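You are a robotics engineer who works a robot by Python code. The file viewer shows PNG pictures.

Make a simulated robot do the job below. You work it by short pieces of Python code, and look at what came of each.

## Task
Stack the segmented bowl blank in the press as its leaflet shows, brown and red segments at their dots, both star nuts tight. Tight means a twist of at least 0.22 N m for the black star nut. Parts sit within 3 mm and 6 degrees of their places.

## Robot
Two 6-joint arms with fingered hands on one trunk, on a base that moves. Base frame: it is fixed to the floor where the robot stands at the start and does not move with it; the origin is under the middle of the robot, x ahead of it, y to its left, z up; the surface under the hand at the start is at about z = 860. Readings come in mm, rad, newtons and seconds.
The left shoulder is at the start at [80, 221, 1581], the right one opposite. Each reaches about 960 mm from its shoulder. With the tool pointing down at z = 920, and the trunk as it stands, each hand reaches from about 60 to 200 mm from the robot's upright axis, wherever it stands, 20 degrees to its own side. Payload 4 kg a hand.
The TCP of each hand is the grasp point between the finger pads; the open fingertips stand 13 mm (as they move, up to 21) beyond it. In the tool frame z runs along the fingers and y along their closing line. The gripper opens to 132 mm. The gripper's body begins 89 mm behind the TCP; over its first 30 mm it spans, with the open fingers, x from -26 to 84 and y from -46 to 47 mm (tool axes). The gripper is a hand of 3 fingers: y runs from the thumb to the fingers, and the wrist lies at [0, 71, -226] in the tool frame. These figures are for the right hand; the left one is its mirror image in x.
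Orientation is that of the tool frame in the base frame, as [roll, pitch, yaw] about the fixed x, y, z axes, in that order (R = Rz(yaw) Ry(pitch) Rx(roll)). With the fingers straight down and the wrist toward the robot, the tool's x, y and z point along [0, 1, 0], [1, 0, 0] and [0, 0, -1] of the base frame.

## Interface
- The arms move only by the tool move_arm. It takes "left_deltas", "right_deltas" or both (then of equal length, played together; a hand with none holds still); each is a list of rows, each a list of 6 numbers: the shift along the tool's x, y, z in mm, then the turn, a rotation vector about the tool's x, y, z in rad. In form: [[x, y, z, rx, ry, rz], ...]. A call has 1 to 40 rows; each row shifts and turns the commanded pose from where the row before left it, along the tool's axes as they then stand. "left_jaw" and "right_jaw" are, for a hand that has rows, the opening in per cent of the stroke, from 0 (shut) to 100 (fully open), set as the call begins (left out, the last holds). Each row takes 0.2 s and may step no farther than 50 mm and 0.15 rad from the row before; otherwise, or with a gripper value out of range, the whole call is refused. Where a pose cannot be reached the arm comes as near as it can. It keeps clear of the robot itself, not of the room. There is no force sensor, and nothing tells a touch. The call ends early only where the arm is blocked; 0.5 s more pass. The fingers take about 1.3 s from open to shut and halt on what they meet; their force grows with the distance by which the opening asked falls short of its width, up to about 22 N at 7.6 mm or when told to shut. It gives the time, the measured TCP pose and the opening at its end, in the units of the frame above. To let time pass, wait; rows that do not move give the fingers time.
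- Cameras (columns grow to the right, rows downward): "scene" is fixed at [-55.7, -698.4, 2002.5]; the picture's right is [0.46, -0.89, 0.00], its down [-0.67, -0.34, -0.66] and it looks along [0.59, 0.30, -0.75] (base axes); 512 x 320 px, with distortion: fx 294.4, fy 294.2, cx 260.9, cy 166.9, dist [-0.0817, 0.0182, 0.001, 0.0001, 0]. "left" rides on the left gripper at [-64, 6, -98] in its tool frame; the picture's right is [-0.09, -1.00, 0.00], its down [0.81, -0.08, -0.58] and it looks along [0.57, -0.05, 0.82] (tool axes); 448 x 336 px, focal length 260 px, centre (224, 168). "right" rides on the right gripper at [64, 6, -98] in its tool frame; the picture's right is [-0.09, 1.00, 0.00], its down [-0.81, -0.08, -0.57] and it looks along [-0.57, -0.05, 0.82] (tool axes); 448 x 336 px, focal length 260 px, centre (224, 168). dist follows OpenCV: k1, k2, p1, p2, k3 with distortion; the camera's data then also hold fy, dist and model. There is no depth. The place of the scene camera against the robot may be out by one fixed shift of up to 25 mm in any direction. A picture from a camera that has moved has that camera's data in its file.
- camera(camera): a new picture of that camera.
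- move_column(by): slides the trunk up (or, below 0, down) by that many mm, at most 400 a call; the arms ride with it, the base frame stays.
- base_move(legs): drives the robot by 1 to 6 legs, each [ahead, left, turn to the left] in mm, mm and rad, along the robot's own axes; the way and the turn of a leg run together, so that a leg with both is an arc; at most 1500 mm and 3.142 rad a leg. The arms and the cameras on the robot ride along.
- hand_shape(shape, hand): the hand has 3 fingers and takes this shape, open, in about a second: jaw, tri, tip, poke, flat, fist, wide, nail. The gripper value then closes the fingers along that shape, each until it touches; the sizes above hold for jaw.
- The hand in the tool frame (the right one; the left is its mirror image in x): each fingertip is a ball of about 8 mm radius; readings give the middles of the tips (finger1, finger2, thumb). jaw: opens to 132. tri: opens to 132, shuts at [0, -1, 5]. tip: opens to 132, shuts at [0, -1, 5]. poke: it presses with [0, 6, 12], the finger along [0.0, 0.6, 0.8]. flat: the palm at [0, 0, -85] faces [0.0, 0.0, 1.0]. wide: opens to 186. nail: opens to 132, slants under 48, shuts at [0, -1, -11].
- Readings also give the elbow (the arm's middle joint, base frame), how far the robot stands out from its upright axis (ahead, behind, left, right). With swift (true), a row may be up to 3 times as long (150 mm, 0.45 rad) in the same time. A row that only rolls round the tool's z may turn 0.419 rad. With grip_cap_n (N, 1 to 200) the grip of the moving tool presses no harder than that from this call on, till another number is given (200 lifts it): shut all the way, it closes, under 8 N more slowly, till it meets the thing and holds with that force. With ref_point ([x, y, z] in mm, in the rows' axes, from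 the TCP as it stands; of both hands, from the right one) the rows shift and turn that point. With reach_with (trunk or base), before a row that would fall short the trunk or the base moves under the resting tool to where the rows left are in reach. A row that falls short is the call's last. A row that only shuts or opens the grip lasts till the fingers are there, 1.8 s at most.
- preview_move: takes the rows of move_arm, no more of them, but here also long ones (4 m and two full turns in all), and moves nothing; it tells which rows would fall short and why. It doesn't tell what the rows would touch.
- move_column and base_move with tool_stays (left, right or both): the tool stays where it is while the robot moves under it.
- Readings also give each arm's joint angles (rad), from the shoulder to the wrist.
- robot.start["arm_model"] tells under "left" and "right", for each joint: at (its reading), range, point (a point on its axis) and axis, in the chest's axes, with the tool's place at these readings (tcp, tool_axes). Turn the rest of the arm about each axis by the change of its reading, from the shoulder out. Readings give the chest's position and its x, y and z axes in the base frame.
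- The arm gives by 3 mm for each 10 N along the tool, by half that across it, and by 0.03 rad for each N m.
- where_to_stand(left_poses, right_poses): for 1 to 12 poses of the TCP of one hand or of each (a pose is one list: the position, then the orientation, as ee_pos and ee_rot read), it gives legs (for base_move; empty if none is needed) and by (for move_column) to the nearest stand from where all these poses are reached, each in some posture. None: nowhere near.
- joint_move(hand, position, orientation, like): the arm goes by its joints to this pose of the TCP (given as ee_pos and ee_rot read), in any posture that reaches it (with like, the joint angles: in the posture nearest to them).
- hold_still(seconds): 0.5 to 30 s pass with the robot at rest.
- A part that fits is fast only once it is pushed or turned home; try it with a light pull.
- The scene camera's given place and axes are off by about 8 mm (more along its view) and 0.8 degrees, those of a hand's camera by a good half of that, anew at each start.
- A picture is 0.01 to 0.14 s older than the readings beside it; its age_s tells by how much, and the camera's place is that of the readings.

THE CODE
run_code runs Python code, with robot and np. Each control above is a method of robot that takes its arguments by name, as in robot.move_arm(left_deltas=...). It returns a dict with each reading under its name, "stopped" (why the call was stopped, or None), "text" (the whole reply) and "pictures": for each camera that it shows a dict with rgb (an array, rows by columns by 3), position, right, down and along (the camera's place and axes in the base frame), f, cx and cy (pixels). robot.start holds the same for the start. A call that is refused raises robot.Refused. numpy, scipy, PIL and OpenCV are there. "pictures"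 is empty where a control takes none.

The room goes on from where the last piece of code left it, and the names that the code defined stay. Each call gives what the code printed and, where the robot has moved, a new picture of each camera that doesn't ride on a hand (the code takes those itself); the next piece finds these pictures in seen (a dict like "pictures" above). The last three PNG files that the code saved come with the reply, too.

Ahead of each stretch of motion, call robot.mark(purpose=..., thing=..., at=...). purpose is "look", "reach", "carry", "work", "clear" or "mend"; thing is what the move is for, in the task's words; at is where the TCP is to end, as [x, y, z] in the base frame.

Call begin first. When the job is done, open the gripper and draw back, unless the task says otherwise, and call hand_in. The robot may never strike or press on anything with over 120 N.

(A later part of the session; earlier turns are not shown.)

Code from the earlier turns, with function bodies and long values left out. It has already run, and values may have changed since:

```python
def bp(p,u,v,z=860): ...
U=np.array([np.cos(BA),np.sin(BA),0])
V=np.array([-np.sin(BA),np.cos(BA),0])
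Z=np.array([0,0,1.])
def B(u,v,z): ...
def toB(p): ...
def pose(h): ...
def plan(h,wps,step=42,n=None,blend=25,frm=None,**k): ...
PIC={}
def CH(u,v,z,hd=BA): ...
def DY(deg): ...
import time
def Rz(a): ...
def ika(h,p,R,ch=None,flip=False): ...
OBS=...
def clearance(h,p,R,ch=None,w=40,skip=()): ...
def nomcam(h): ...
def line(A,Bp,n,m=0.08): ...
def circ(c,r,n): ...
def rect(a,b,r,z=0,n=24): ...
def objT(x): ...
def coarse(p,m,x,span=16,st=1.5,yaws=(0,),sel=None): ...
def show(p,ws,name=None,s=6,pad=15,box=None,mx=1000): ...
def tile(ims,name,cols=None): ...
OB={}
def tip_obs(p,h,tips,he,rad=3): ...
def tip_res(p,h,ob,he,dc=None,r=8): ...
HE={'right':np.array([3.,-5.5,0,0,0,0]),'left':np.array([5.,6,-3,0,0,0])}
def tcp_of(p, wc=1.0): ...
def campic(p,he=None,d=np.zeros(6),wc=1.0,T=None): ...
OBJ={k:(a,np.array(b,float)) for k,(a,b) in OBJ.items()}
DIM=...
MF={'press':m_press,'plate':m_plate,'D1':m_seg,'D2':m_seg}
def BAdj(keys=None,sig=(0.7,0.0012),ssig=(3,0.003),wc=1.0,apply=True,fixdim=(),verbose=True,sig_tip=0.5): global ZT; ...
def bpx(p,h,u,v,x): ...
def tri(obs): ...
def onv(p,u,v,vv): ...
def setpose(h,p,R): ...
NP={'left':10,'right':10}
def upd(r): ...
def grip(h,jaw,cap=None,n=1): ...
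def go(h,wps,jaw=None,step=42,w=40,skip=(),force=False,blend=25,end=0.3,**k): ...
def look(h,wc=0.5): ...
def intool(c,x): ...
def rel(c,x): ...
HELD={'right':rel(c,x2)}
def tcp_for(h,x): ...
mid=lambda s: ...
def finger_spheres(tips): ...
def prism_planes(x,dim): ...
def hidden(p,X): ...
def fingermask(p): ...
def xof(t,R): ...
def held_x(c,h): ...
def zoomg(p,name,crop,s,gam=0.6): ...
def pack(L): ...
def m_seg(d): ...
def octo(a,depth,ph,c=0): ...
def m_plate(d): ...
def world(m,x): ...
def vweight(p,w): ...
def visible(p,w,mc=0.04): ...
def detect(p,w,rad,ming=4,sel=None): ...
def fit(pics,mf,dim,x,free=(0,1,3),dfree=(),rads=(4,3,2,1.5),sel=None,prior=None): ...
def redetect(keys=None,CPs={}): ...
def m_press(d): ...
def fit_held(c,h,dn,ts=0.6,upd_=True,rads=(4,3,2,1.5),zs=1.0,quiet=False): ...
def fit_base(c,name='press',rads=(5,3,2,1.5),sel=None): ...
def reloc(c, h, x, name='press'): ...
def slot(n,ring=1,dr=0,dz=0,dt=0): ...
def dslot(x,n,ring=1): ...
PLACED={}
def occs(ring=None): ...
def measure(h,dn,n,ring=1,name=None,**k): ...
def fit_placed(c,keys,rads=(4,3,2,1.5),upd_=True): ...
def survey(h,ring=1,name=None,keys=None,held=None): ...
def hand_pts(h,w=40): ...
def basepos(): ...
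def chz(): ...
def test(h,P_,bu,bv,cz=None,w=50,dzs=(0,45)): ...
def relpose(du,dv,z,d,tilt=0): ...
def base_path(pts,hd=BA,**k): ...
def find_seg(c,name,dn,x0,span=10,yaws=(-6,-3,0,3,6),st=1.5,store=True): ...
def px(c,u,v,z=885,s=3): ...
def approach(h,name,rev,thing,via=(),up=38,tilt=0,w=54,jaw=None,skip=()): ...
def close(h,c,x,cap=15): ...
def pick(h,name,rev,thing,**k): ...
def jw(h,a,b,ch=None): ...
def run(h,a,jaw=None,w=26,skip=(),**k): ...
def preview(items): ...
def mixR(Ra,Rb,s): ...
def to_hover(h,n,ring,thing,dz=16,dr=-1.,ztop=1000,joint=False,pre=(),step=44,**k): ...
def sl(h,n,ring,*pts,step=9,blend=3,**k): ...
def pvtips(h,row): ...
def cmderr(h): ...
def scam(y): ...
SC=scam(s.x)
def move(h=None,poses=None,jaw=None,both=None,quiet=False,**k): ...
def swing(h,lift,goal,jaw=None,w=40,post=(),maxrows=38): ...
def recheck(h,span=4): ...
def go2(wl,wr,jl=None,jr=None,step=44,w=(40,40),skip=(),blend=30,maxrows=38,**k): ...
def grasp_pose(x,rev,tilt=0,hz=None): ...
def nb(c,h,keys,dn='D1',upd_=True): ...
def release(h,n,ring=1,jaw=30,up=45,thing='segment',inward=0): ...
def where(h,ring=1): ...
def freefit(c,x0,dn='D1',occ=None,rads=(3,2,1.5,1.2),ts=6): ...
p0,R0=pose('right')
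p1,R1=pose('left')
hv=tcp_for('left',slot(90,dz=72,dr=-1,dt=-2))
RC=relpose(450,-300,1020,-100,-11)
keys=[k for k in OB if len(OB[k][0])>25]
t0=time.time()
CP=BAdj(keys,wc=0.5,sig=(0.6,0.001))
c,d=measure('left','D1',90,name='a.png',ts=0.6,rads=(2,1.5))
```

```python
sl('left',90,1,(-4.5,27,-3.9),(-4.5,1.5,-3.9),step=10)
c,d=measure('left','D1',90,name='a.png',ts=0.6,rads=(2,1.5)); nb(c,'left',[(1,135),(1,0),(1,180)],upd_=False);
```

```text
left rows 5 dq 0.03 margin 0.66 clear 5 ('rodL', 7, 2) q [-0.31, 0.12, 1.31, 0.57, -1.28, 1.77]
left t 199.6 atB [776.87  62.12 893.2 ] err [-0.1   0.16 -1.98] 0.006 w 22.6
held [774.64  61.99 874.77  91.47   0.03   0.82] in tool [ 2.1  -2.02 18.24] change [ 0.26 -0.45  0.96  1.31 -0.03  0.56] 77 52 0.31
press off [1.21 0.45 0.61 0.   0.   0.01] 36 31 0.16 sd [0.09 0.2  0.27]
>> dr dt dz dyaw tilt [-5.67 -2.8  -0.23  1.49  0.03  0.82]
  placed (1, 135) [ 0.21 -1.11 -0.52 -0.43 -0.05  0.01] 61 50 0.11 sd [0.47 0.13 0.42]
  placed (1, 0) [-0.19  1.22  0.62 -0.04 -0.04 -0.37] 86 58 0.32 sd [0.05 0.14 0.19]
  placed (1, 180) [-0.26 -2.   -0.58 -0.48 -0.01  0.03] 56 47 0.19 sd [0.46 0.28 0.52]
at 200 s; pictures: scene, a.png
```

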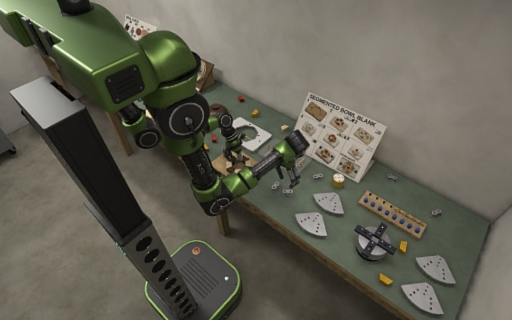

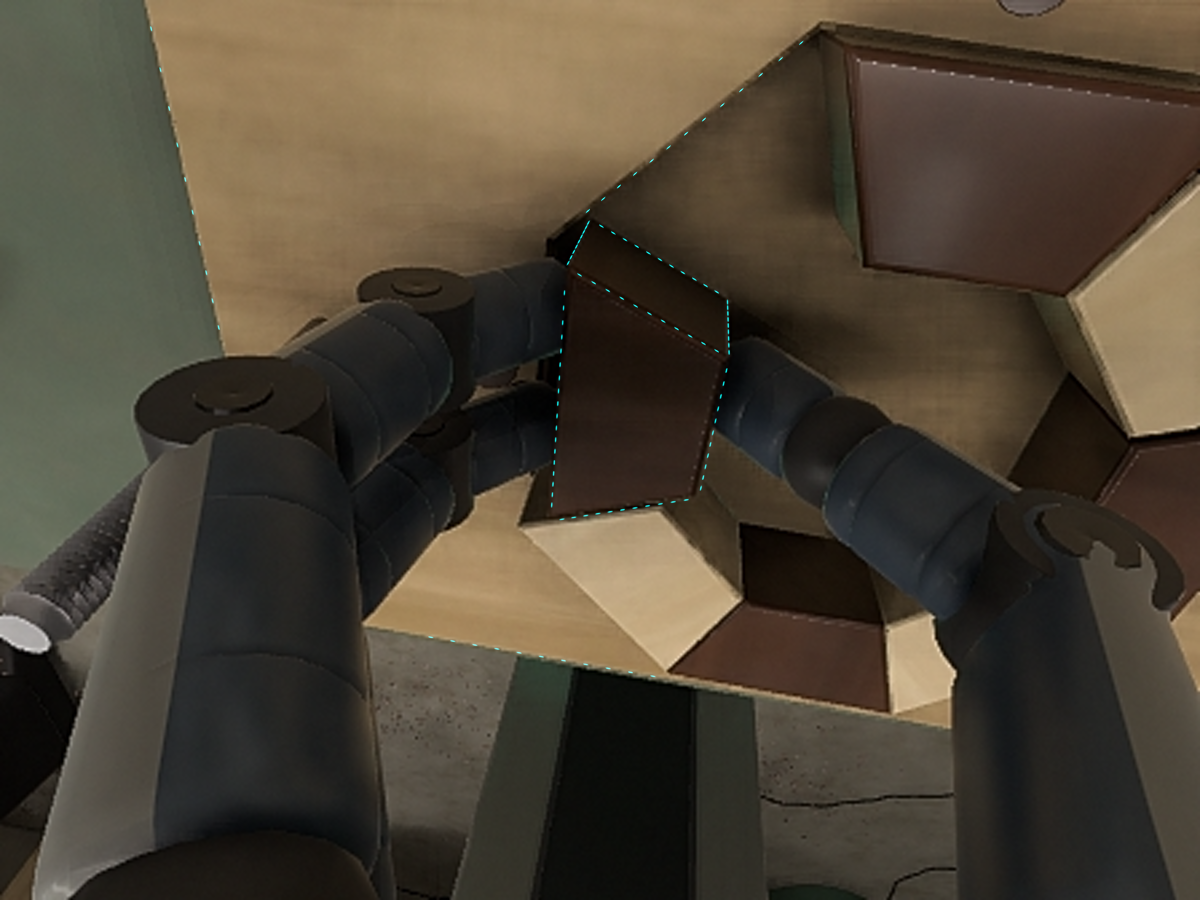

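```python
def composite(name,wseg=0.55):
    d=OBJ[name][0]; m=MF[d](DIM[d]); t0,R0=objT(OBJ[name][1][:4]); parts=[m]; wt=[np.ones(len(m[0]))]
    for k,x in PLACED.items():
        if (k[0]==1)!=(name=='press'): continue
        w=world(m_seg(DIM['D1' if k[0]==1 else 'D2']),x[:4]); keep=(w[0][:,2]>(OBJ[name][1][2]+1))
        parts.append((((w[0]-t0)@R0)[keep],(w[1]@R0)[keep],(w[2]@R0)[keep],(w[3]@R0)[keep],np.where(w[4]<0.5,0,w[4])[keep])); wt.append(np.full(keep.sum(),wseg))
    return tuple(np.concatenate([p[j] for p in parts]) for j in range(5)),np.concatenate(wt),len(m[0])
_detect2=detect; EXTRAW=[None]
def detect(p,w,rad,ming=4,sel=None):
    i,q,nn,g=_detect2(p,w,rad,ming,sel)
    if EXTRAW[0] is not None and len(EXTRAW[0])==len(w[0]): g=g*EXTRAW[0][i]
    return i,q,nn,g
def fit_base(c,name='press',rads=(5,3,2,1.5),sel=None):
    x0=np.r_[OBJ[name][1][:4],0,0]; m,wt,n0=composite(name); EXTRAW[0]=wt; c=dict(c,occm=0.15)
    try: x,_,i=fit([c],lambda d:m,[0.],x0,range(6),rads=rads,sel=sel,prior=lambda x:np.r_[x[4:6]/0.07,(x[:3]-x0[:3])/0.8,(x[3]-x0[3])/0.08])
    finally: EXTRAW[0]=None
    k=i['ob'][0][0]<n0; i['ob']=[tuple(a[k] for a in i['ob'][0])]
    print(name,'off',x-x0,i['n'],i['inl'],i['med'],'own',k.sum(),'sd',i['sd'][:3]); return x,i
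cp=campic(PIC['l%d'%(NP['left']-1)],wc=0.5); HELD['left']=(np.array([2.35,-1.7,19.2]),HELD['left'][1]); fit_held(cp,'left','D1',rads=(3,2,1.5),ts=2)
def where(h,ring=1,held=None):
    c=look(h); c['occ']=occs()+([(held_x(c,h),DIM[held])] if held else []); nm='press' if ring==1 else 'plate2'; xp,ip=fit_base(c,nm); return reloc(c,h,xp,nm)
c=where('left',held='D1'); print(dslot(held_x(c,'left'),90))
sl('left',90,1,(-3,0.7,-1.6),(0.8,0.3,0.5),(0.8,-0.7,0.5),step=4,blend=2)
c=where('left',held='D1'); print(dslot(held_x(c,'left'),90)); zoomg(c,'a.png',(100,30,348,260),4.5,0.7)
```

```text
held [774.3   65.55 905.23  90.22   0.77   0.06] in tool [ 2.47 -1.74 19.29] change [-0.12 -0.03 -0.1  -1.26  0.56 -0.4 ] 79 70 0.18
press off [ 0.56  1.02 -0.23 -0.01  0.01 -0.  ] 144 91 0.35 own 32 sd [0.09 0.09 0.15]
[-5.84 -3.06 -0.41  0.24  0.59  0.43]
left rows 5 dq 0.01 margin 0.73 clear 2 ('rodL', 7, 3) q [-0.3, 0.1, 1.33, 0.57, -1.27, 1.76]
left t 200.6 atB [771.43  66.34 893.4 ] err [-1.09 -0.91  0.35] 0.002 w 22.6
press off [-0.51  0.74 -0.39 -0.01 -0.01  0.03] 145 92 0.3 own 53 sd [0.11 0.09 0.14]
[ 0.09  0.54  0.78 -0.07 -0.1  -0.06]
at 201 s; pictures: scene, a.png
```

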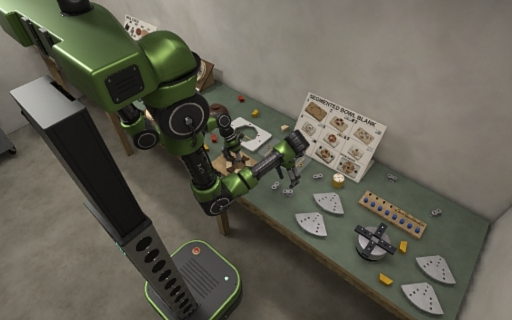

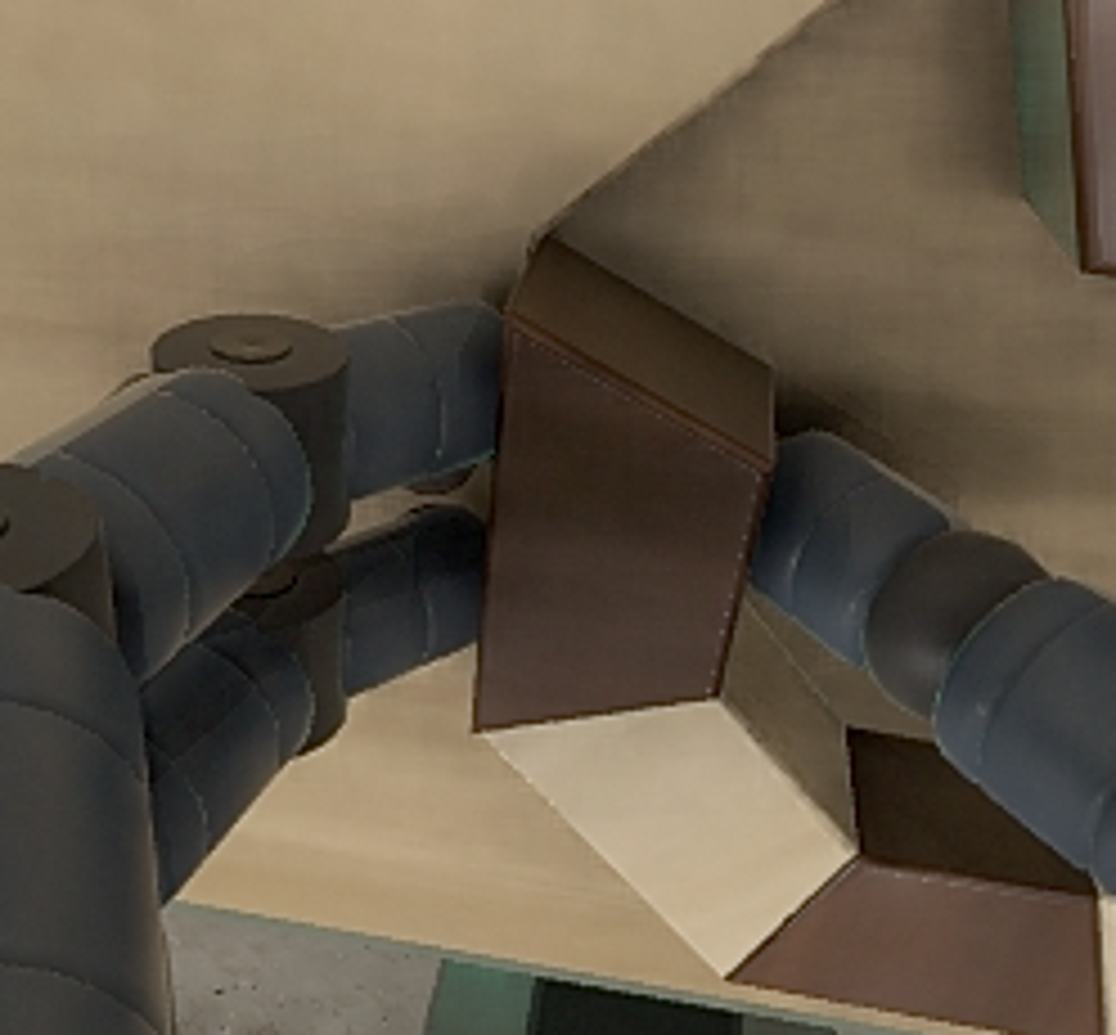

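```python
release('left',90,jaw=26,thing='brown segment',inward=12,up=62); c=survey('left',name='a.png')
for tl in [(-8,0),(0,0),(-8,6)]:
    g=grasp_pose(OBJ['p3'][1],False,tl); print(tl,test('right',g,610,-75,w=50))
```

```text
left t 203.6 atB [773.47  54.81 956.4 ] err [ 1.03  0.28 -0.14] 0.002 w 33.7
press off [ 1.16 -0.92  0.04 -0.03  0.02 -0.01] 267 222 0.24 own 65 sd [0.08 0.07 0.14]
  placed (1, 0) [-0.28 -0.24  0.07  0.15 -0.04 -0.02] 41 26 0.28 sd [0.17 0.2  0.59]
  placed (1, 225) [-1.09  0.44 -0.01 -1.02 -0.    0.01] 30 30 0.1 sd [0.29 0.38 1.13]
  placed (1, 135) [-0.19 -0.56 -0.01  0.14 -0.    0.01] 66 47 0.26 sd [0.39 0.15 0.51]
  placed (1, 315) [-0.5   0.46 -0.2  -0.42  0.02 -0.06] 68 57 0.1 sd [0.17 0.24 0.26]
  placed (1, 180) [-0.48 -0.85  0.   -0.74 -0.01 -0.01] 36 30 0.2 sd [0.41 0.32 0.67]
  placed (1, 270) [-0.05 -0.21 -0.26 -0.16  0.01 -0.03] 59 52 0.14 sd [0.27 0.23 0.45]
  placed (1, 90) [-0.13  0.48  0.08  0.16 -0.02 -0.02] 67 60 0.18 sd [0.16 0.13 0.33]
(-8, 0) marg [0.02 0.31] q [-0.55  0.49  0.87  0.49 -1.02  2.1 ] clear (np.float64(-5.266776226660333), 'leaf4', 38)
(0, 0) marg [0.13 0.43] q [-0.5   0.42  0.97  0.64 -1.    1.99] clear (np.float64(-22.84587200654927), 'leaf4', 38)
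(-8, 6) marg [0.14 0.43] q [-0.58  0.42  0.97  0.42 -0.97  2.11] clear (np.float64(11.89679418472501), 'leaf4', 38)
at 204 s; pictures: scene, a.png
```

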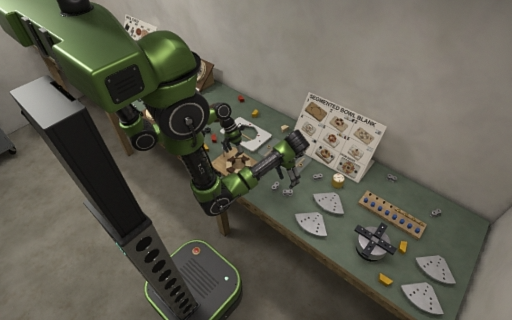

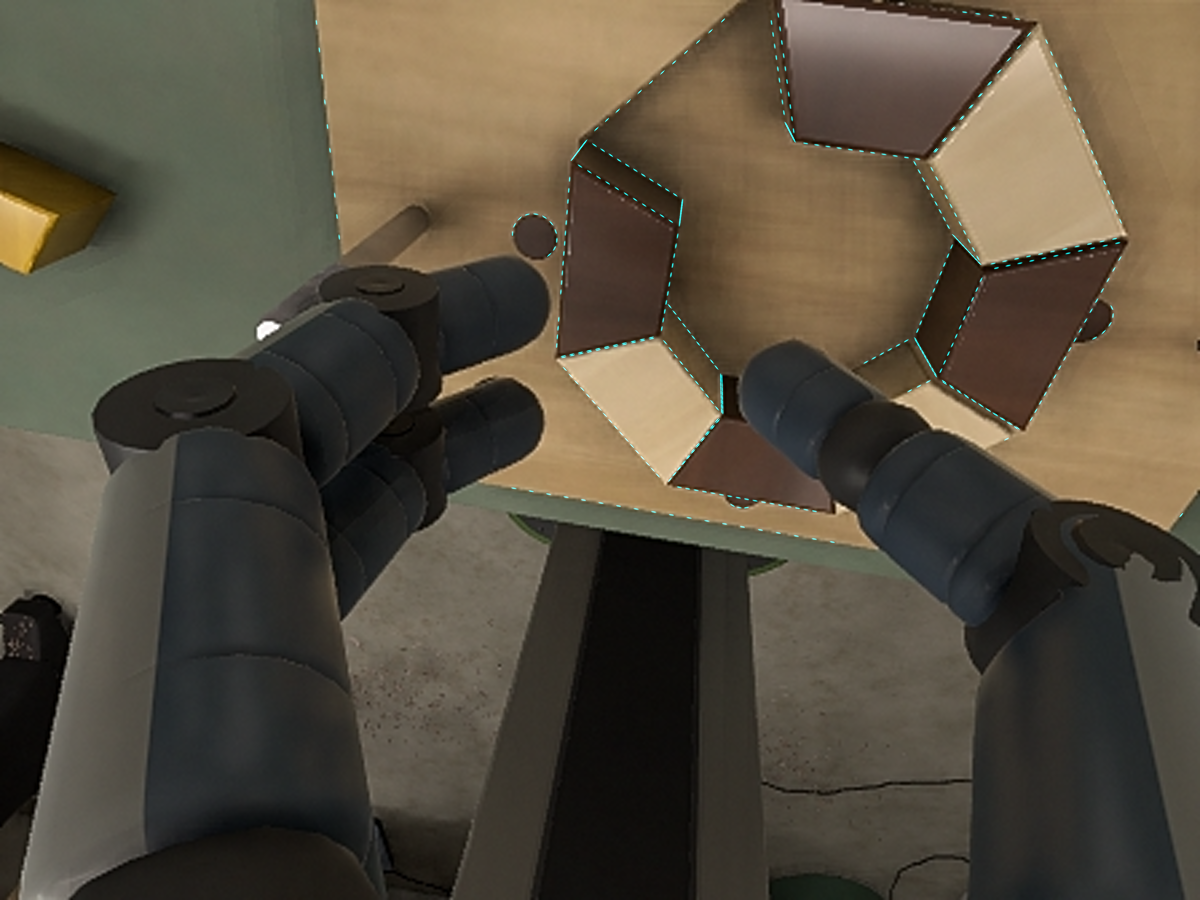

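```python
c1=CP['r1']
TL=tri([(c1,448-541/2,336-38/2),(SC,926/3,276/3)]); BL=toB(bp(c1,448-507/2,336-378/2,861)); print(TL,BL)
for k in range(6): OBS['leaf%d'%k]=[BL[0]-3+k*(TL[0]-BL[0])/6,1280,-497,max(TL[1],BL[1])+3,860+(k+1)*(TL[2]-858)/6]
tl=(0,12); g=grasp_pose(OBJ['p3'][1],False,tl); print(test('right',g,615,-100,w=50))
p0,R0=pose('left'); b=basepos()
robot.mark(purpose='reach',thing='pale segment',at=g[0].tolist())
if clearance('right',*g,CH(615,-100,1582),w=50,skip=('table',))[0]>8:
    go2([(p0+55*Z,R0),(p0+65*Z+200*V-40*U,mixR(R0,DY(112),0.6)),relpose(400,380,1020,115)],[(B(b[0]+510,b[1]+124,1020),g[1])],jl=37,jr=38,w=(50,52))
    base_path([(420,-100),(615,-100)])
    c=look('right'); x,i=find_seg(c,'p3','D1',OBJ['p3'][1],8); show(c,i['w'],'a.png',box=(0,0,448,336),mx=1100);
```

```text
[1220.6   -66.42 1126.36] [1073.57  -68.77  861.  ]
marg [0.28 0.59] q [-0.61  0.33  1.08  0.49 -0.82  2.05] clear (np.float64(14.021850751913362), 'leaf4', 38)
left rows 12 dq 0.13 margin 0.13 clear 24 ('rodL', 0, 0) q [0.66, -0.03, 1.82, 0.73, -1.88, 1.55]
right rows 12 dq 0.11 margin 0.20 clear 51 ('rodR', 21, 4) q [-0.65, 0.25, 1.47, 0.38, -1.09, 2.24]
hands apart 138 step 44
left t 207.4 atB [ 707.9   392.62 1018.9 ] err [ 2.34 -1.14 -1.1 ] 0.002 w 47.7
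right t 207.4 atB [ 812.79  135.74 1017.8 ] err [-2.78 -2.03 -2.2 ] 0.005 w 50.5
t 210.7 base [ 606.41 -104.12] -0.217 L [1014.79  278.44 1017.7 ] R [1122.48   24.63 1017.8 ]
p3 [1152.57   24.34  860.   -100.86] 51 51 0.16 sd [0.14 0.11 0.68 0.49]
at 211 s; pictures: scene, a.png
```

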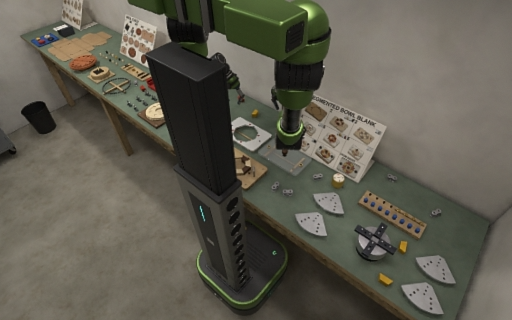

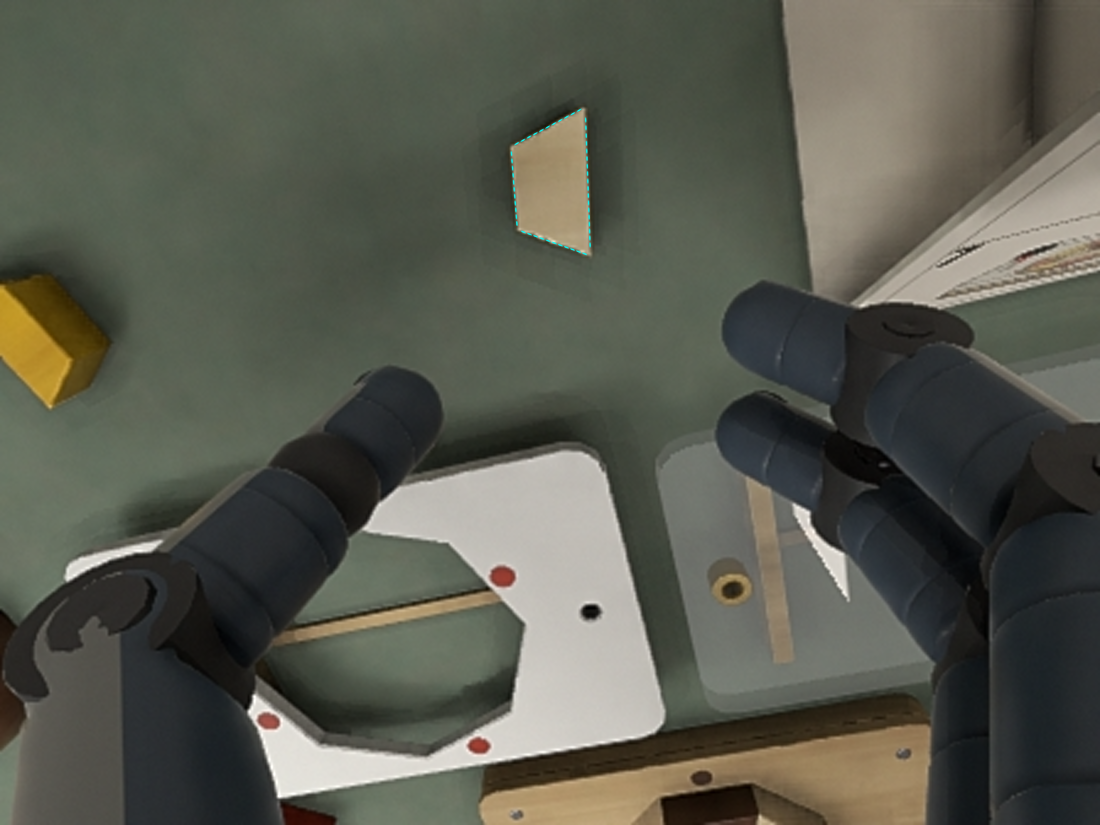

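```python
ok=pick('right','p3',False,'pale segment',tilt=(0,12),w=50); print(ok)
if ok:
    T=tcp_for('right',slot(45))
    for st in [(300,200),(300,300),(330,330),(350,400),(280,330),(400,450)]: print(st,test('right',T,*st,w=26,dzs=(0,35,100)))
```

```text
right rows 6 dq 0.16 margin 0.26 clear 8 ('table', 11, 5) q [-0.62, 0.4, 0.83, 0.57, -0.65, 1.94]
right t 212.4 atB [1149.96   23.56  880.8 ] err [-1.58 -0.48 -0.65] 0.007 w 50.5
p3 [1152.19   24.12  860.18 -101.18] 77 58 0.21 sd [0.1  0.06 0.27 0.28]
to go [ 0.61 -0.66 -0.17] yaw -0.3 good True
grip right t 214.2 w 23.3 [[11.8, 19.0, 5.0], [-12.6, 18.9, 4.7], [0.3, -19.4, 3.2]] [1149.92   23.75  880.6 ]
held [1152.08   22.81  861.09 -100.38    0.12    0.44] in tool [-2.53  0.33 19.87] change [-0.08 -1.48  1.15  0.79  0.18  0.43] 73 40 0.43
True
(300, 200) marg [ 0.1  -0.04 -0.25] q [-0.17  0.37  1.22 -0.31 -2.26 -0.8 ] clear (np.float64(40.677353333712176), 'rodL', 34)
(300, 300) marg [ 0.13  0.01 -0.19] q [ 0.03  0.35  1.26 -0.44 -2.2  -1.03] clear (np.float64(40.677353333712176), 'rodL', 34)
(330, 330) marg [ 0.1  -0.01 -0.19] q [ 0.09  0.26  1.38 -0.49 -2.2  -1.12] clear (np.float64(40.677353333712176), 'rodL', 34)
(350, 400) marg [ 0.16  0.05 -0.12] q [ 0.24  0.24  1.41 -0.57 -2.13 -1.29] clear (np.float64(40.677353333712176), 'rodL', 34)
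(280, 330) marg [ 0.09  0.07 -0.13] q [ 0.08  0.42  1.16 -0.47 -2.14 -1.07] clear (np.float64(40.677353333712176), 'rodL', 34)
(400, 450) marg [ 0.19  0.09 -0.07] q [ 0.38  0.15  1.53 -0.64 -2.07 -1.44] clear (np.float64(40.677353333712176), 'rodL', 34)
at 214 s; pictures: scene, a.png
```

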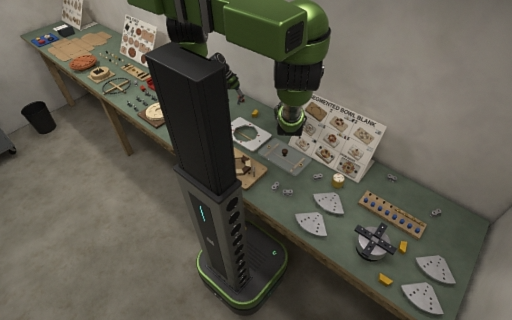

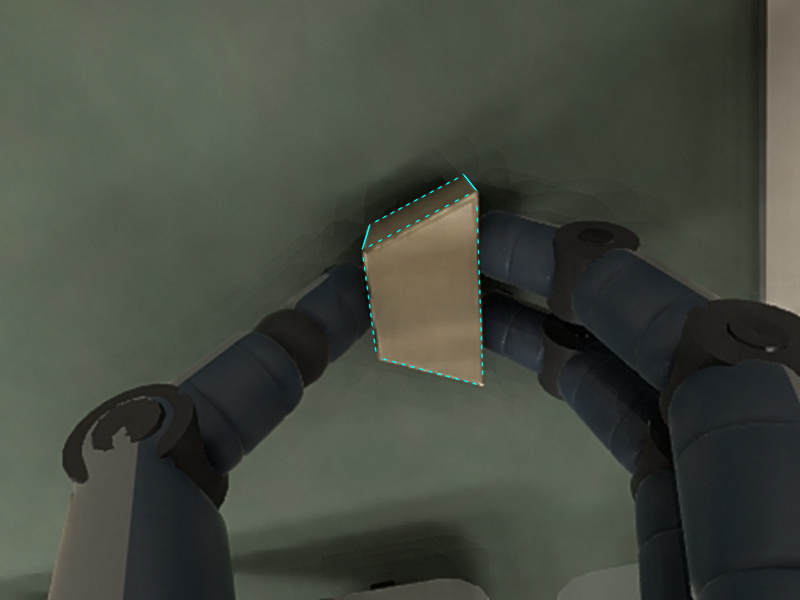

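```python
def base_ok(u,v):
    if v<-700 or v>1230: return False
    if -90<v<540: return u<=425
    return u<=630
def best_stand(h,Ps,vs,us=range(220,631,20),cz=1582,top=6,pen=None):
    out=[]
    for u in us:
        for v in vs:
            if not base_ok(u,v): continue
            m=min(ika(h,p,R,CH(u,v,cz))[1] for p,R in Ps)
            out.append((min(m,0.2)-(pen(u,v) if pen else 0),round(m,2),u,v))
    return [o[1:] for o in sorted(out,reverse=True)[:top]]
Ps=[(T[0]+z*Z,T[1]) for z in(0,35,80)]
print(best_stand('right',Ps,range(300,701,20),pen=lambda u,v:v*1e-4))
```

```text
[(np.float64(0.3), 620, 540), (np.float64(0.27), 600, 540), (np.float64(0.24), 580, 540), (np.float64(0.21), 560, 540), (np.float64(0.33), 620, 560), (np.float64(0.29), 600, 560)]
at 214 s; pictures: none, as the robot has not moved
```

```python
print(test('right',T,425,530,w=26,dzs=(0,35,60,100)))
p0,R0=pose('right'); robot.mark(purpose='carry',thing='pale segment',at=T[0].tolist())
go('right',[(p0+50*Z-6*U,R0),(p0+135*Z-60*U,R0),relpose(470,20,1025,-100)[:1]+(R0,)],w=26)
base_path([(420,-95),(425,530)])
hv=tcp_for('right',slot(45,dz=45,dr=6)); top=(hv[0]+60*Z+25*U+40*V,Rz(0.45)@hv[1]); print(ika('right',*top))
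swing('right',[],top,post=[(hv[0]+15*Z+4*U+4*V,Rz(0.05)@hv[1]),hv],w=26)
c,d=measure('right','D1',45,name='a.png',ts=3,rads=(6,4,3,2,1.5)); print('cmd-true',toB(cmderr('right'))); nb(c,'right',[(1,0),(1,90)]);
```

```text
marg [0.3  0.21 0.15 0.06] q [ 0.56  0.19  1.48 -0.68 -1.95 -1.59] clear (np.float64(40.677353333712176), 'rodL', 34)
right rows 8 dq 0.20 margin 0.41 clear 26 ('table', 11, 0) q [-0.5, -0.03, 1.82, 0.44, -1.21, 2.15]
right t 216.4 atB [1078.35  -84.51 1028.5 ] err [ 2.14 -0.34  3.5 ] 0.003 w 23.4
t 222.0 base [430.87 541.7 ] -0.226 L [ 838.07  920.31 1018.9 ] R [ 899.88  556.05 1029.4 ]
(array([ 0.41,  0.13,  0.  ,  1.56, -0.72, -1.77, -1.85]), np.float64(0.23333153066004364))
step 44 path [[907.0, 548.0, 1029.0], [1001.0, 429.0, 1042.0], [1051.0, 332.0, 1056.0], [1037.0, 249.0, 1031.0], [944.0, 158.0, 995.0], [822.0, 75.0, 973.0]]
right rows 34 dq 0.14 margin 0.19 clear 45 ('rodL', 0, 31) q [0.57, 0.22, 1.27, -0.65, -1.8, -1.49]
right t 229.8 atB [808.27  54.02 936.5 ] err [-1.06 -1.97 -2.84] 0.006 w 22.8
held [807.02  55.93 915.96  43.63   0.63  -0.5 ] in tool [-2.69 -0.44 20.51] change [-0.53 -0.55 -0.67 -1.08  0.48 -0.31] 71 50 0.2
press off [ 0.25  0.17  0.16 -0.03 -0.03  0.01] 276 190 0.25 own 96 sd [0.06 0.06 0.09]
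>> dr dt dz dyaw tilt [ 3.54 -0.04 41.43 -1.34  0.65 -0.52]
cmd-true [-0.79  1.37  1.03]
  placed (1, 0) [-0.3  -0.51  0.    0.39  0.   -0.  ] 17 16 0.06 sd [0.31 0.39 1.01]
  placed (1, 90) [ 1.09  1.06 -0.13 -0.24 -0.01  0.03] 51 32 0.23 sd [0.15 0.18 0.49]
at 230 s; pictures: scene, a.png
```

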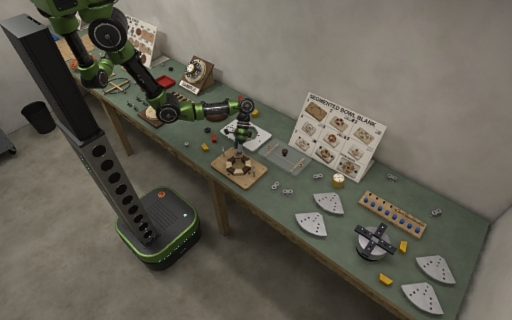

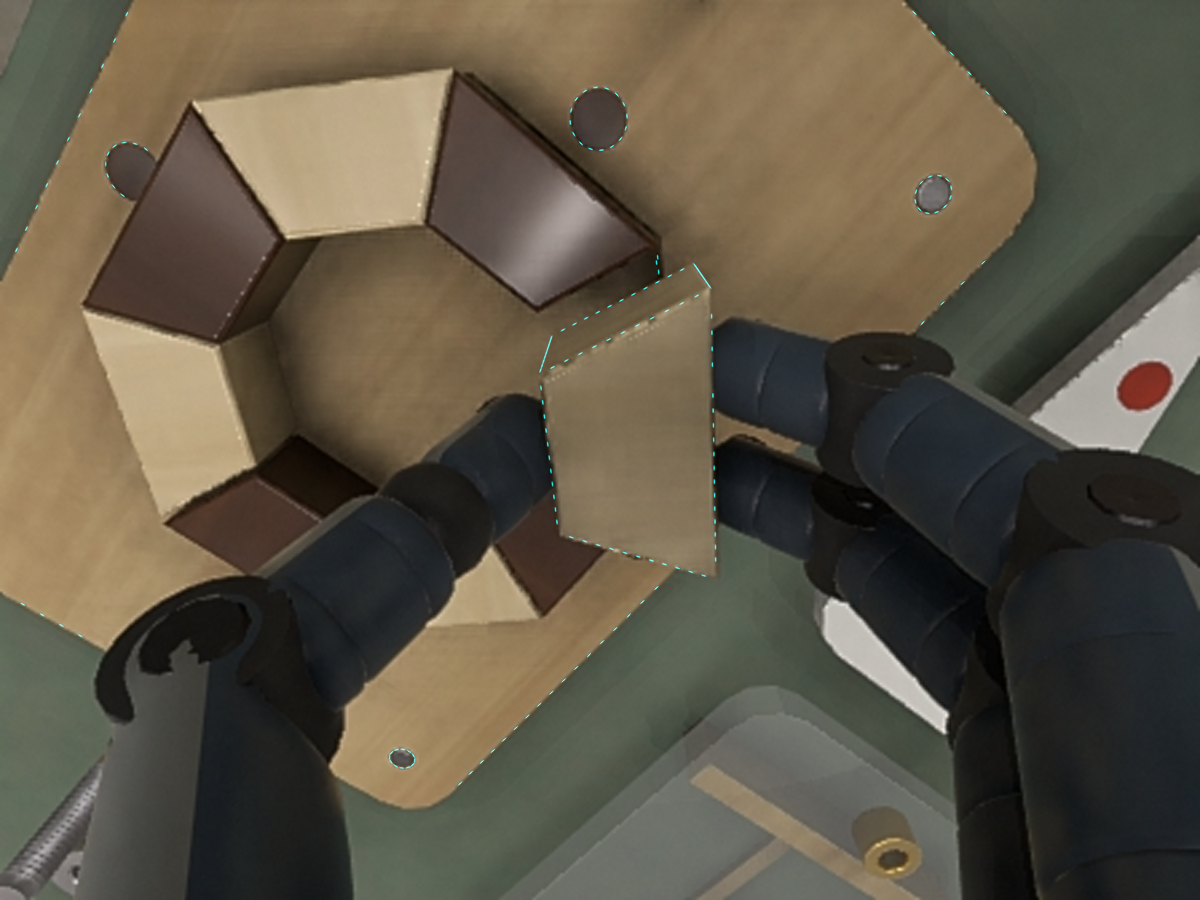

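```python
PLACED[1,90]=slot(90,dr=-0.13,dt=0.48)
_fp=fit_placed
def fit_placed(c,keys,rads=(4,3,2,1.5),upd_=True):
    old={k:PLACED[k].copy() for k in keys}; o=_fp(c,keys,rads,upd_)
    for k in keys:
        if dslot(np.r_[PLACED[k],0,0],k[1],k[0])[0]>0.4: PLACED[k]=old[k]
    return o
sl('right',45,1,(5,35,0.1),(5,16,0.1),(1.5,9.5,0.1),step=11)
c,d=measure('right','D1',45,ts=0.6,rads=(2,1.3,1.0)); print('cmd-true',toB(cmderr('right')))
sl('right',45,1,(-1.0,8.5,0.1),step=4)
c,d=measure('right','D1',45,ts=0.6,rads=(2,1.3,1.0),name='a.png'); print('cmd-true',toB(cmderr('right')))
```

```text
right rows 6 dq 0.03 margin 0.22 clear 31 ('table', 11, 5) q [0.57, 0.23, 1.15, -0.65, -1.7, -1.43]
right t 231.5 atB [805.75  55.21 904.6 ] err [-0.83  1.55  0.08] 0.001 w 22.8
held [804.84  55.59 884.25  44.88  -0.05  -0.03] in tool [-2.72 -0.46 20.36] change [ 0.03 -0.05  0.14 -0.12 -0.08 -0.09] 53 44 0.21
press off [-0.53 -0.23 -0.21 -0.06 -0.03 -0.  ] 211 157 0.28 own 72 sd [0.06 0.06 0.11]
>> dr dt dz dyaw tilt [ 2.6   1.04 10.09 -0.05 -0.04 -0.05]
cmd-true [-0.84 -0.18  0.68]
right rows 3 dq 0.00 margin 0.30 clear 30 ('table', 11, 2) q [0.57, 0.23, 1.15, -0.65, -1.7, -1.43]
right t 232.5 atB [803.89  51.11 903.4 ] err [-0.93 -0.85  0.03] 0.002 w 22.8
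held [802.07  51.54 883.06  44.88  -0.23   0.11] in tool [-2.82 -0.47 20.34] change [ 0.06 -0.08  0.   -0.04 -0.16  0.1 ] 54 44 0.26
press off [-0.85 -1.07  0.1   0.02 -0.02 -0.01] 216 153 0.29 own 79 sd [0.06 0.06 0.1 ]
>> dr dt dz dyaw tilt [-1.4   0.43  8.58 -0.13 -0.22  0.11]
cmd-true [-0.3  -0.17  0.52]
at 232 s; pictures: scene, a.png
```

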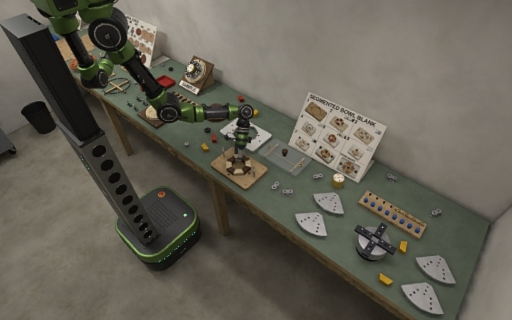

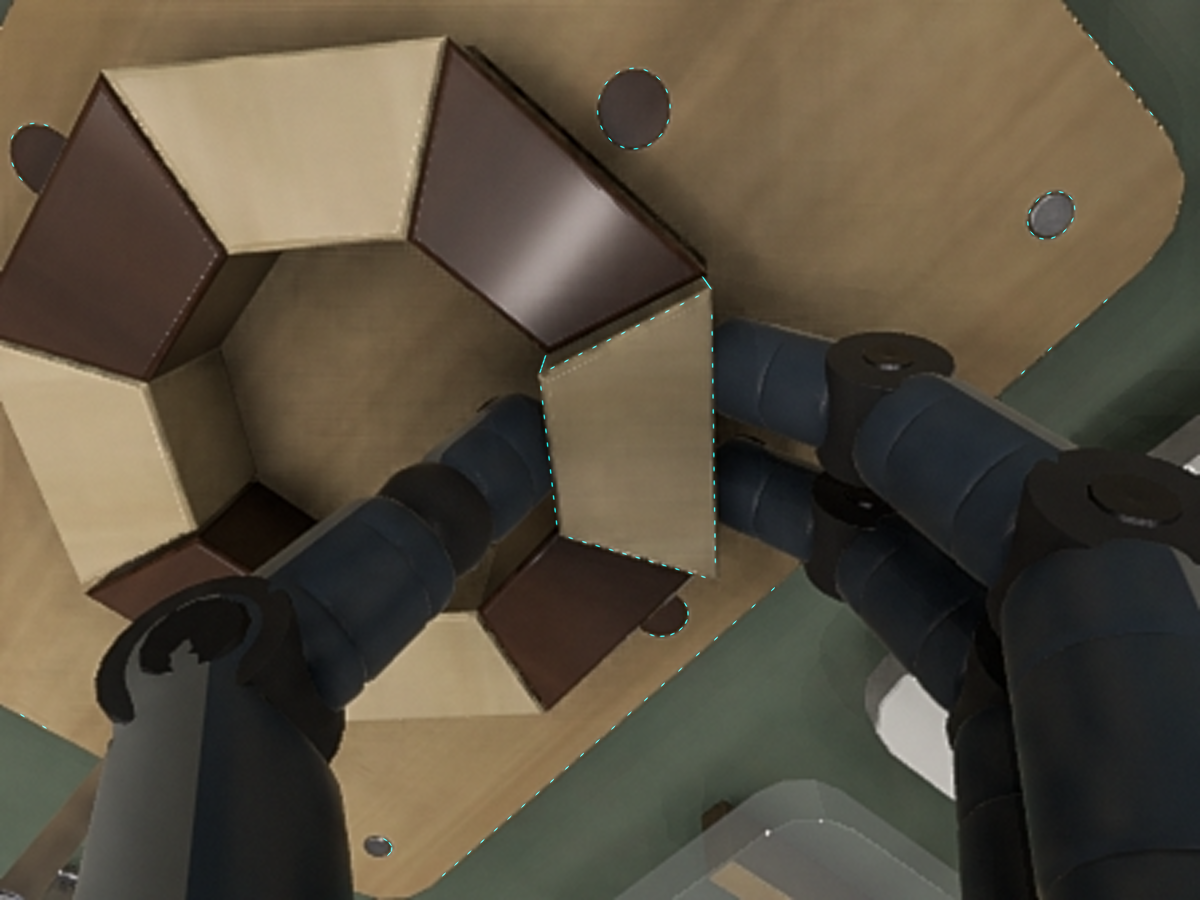

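```python
sl('right',45,1,(-1.4,3,0.3),(-0.8,1,0.2),(0.3,-0.5,0.1),step=4,blend=2)
c,d=measure('right','D1',45,ts=0.8,rads=(2,1.3,1.0),name='b.png')
if abs(d[2])<1.0 and abs(d[4])<1.5:
    release('right',45,thing='pale segment',up=50); c=survey('right',name='a.png')
```

```text
right rows 5 dq 0.01 margin 0.31 clear 21 ('table', 11, 4) q [0.57, 0.24, 1.1, -0.65, -1.68, -1.41]
right t 233.6 atB [804.91  52.05 896.8 ] err [-0.79 -0.84  2.43] 0.006 w 23.2
held [804.8   53.   875.89  45.77  -0.48  -0.36] in tool [-3.08 -0.42 20.04] change [ 0.26 -0.19  0.24  0.94 -0.12 -0.32] 35 32 0.17
press off [ 0.31  0.33 -0.48 -0.1  -0.01 -0.02] 238 164 0.29 own 79 sd [0.06 0.05 0.11]
>> dr dt dz dyaw tilt [-0.25 -0.55  1.98  0.88 -0.46 -0.35]
at 234 s; pictures: scene, b.png
```

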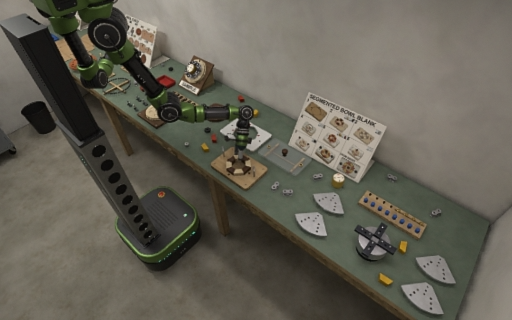

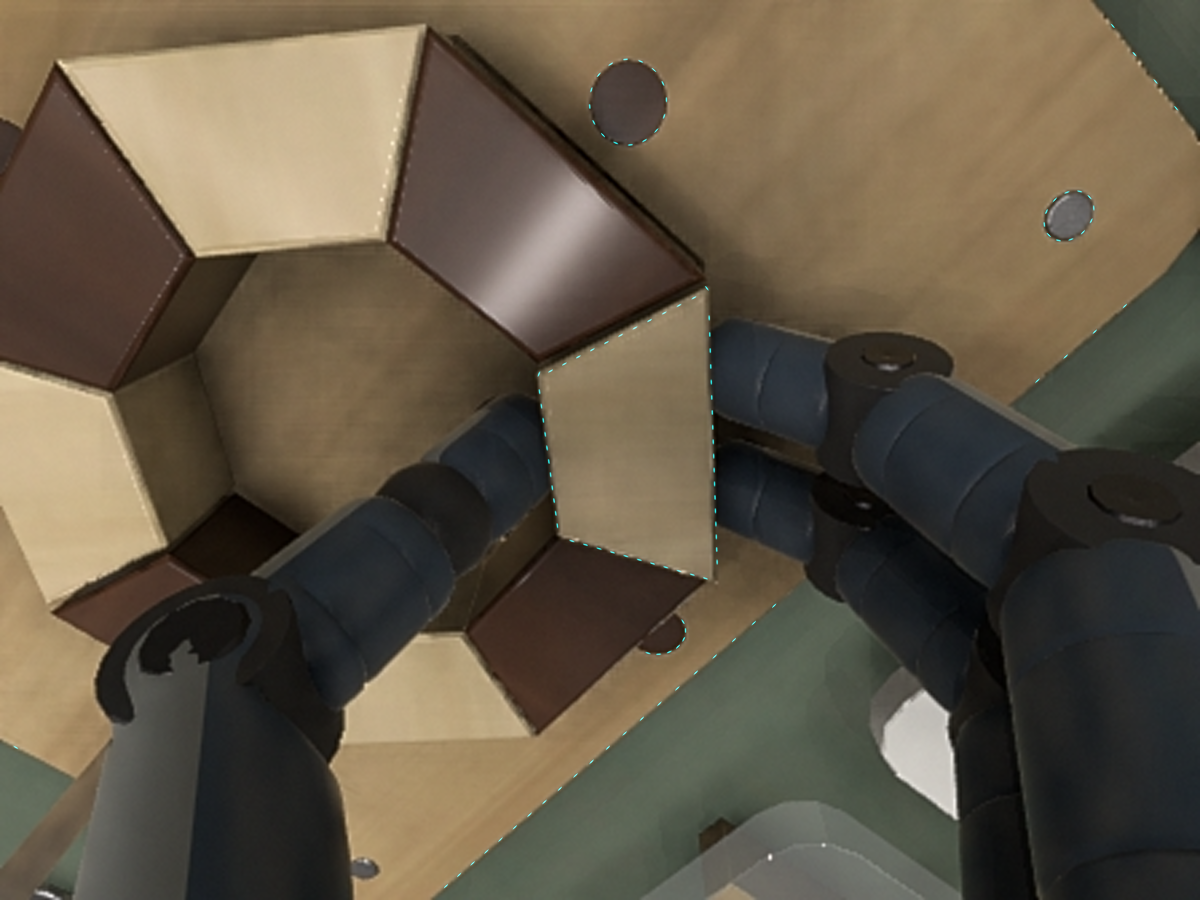

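```python
p,R=pose('right'); PLACED[1,45]=slot(45,dr=-0.25,dt=-0.3)
robot.mark(purpose='clear',thing='pale segment',at=(p+55*Z).tolist())
a=[(p+2.6*Z,R)]*3+plan('right',[(p+55*Z,R)],frm=(p+2.6*Z,R),step=22,start=0.35,end=0.6); move('right',a,30)
c=survey('right',name='a.png'); zoomg(c,'b.png',(40,10,300,240),4.5,0.8)
```

```text
right t 235.6 atB [802.56  52.96 949.5 ] err [-2.85  0.66 -2.12] 0.003 w 39.9
press off [-0.6   0.18  0.56 -0.01 -0.01 -0.  ] 359 254 0.25 own 143 sd [0.05 0.06 0.09]
  placed (1, 0) [-0.21 -0.34 -0.17  0.08 -0.   -0.1 ] 63 51 0.19 sd [0.18 0.33 0.46]
  placed (1, 225) [-0.86 -1.29 -0.17 -0.25 -0.01  0.03] 67 56 0.18 sd [0.17 0.36 0.39]
  placed (1, 135) [-0.14 -0.3  -0.18  0.42 -0.02  0.01] 51 49 0.16 sd [0.2  0.18 0.32]
  placed (1, 315) [-0.39  0.51 -0.01 -0.02 -0.    0.  ] 29 22 0.2 sd [0.39 0.46 0.9 ]
  placed (1, 180) [-0.34 -0.74 -0.19 -0.35 -0.02 -0.11] 66 60 0.13 sd [0.14 0.28 0.31]
  placed (1, 270) [-0.03 -0.06 -0.09 -0.57  0.05 -0.01] 32 27 0.16 sd [0.28 0.39 1.07]
  placed (1, 90) [-0.06  0.55  0.17  0.16  0.   -0.01] 33 33 0.11 sd [0.16 0.2  0.49]
  placed (1, 45) [-1.38 -0.15 -0.29 -0.9   0.   -0.  ] 53 38 0.27 sd [0.23 0.19 0.36]
at 236 s; pictures: scene, a.png, b.png
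```

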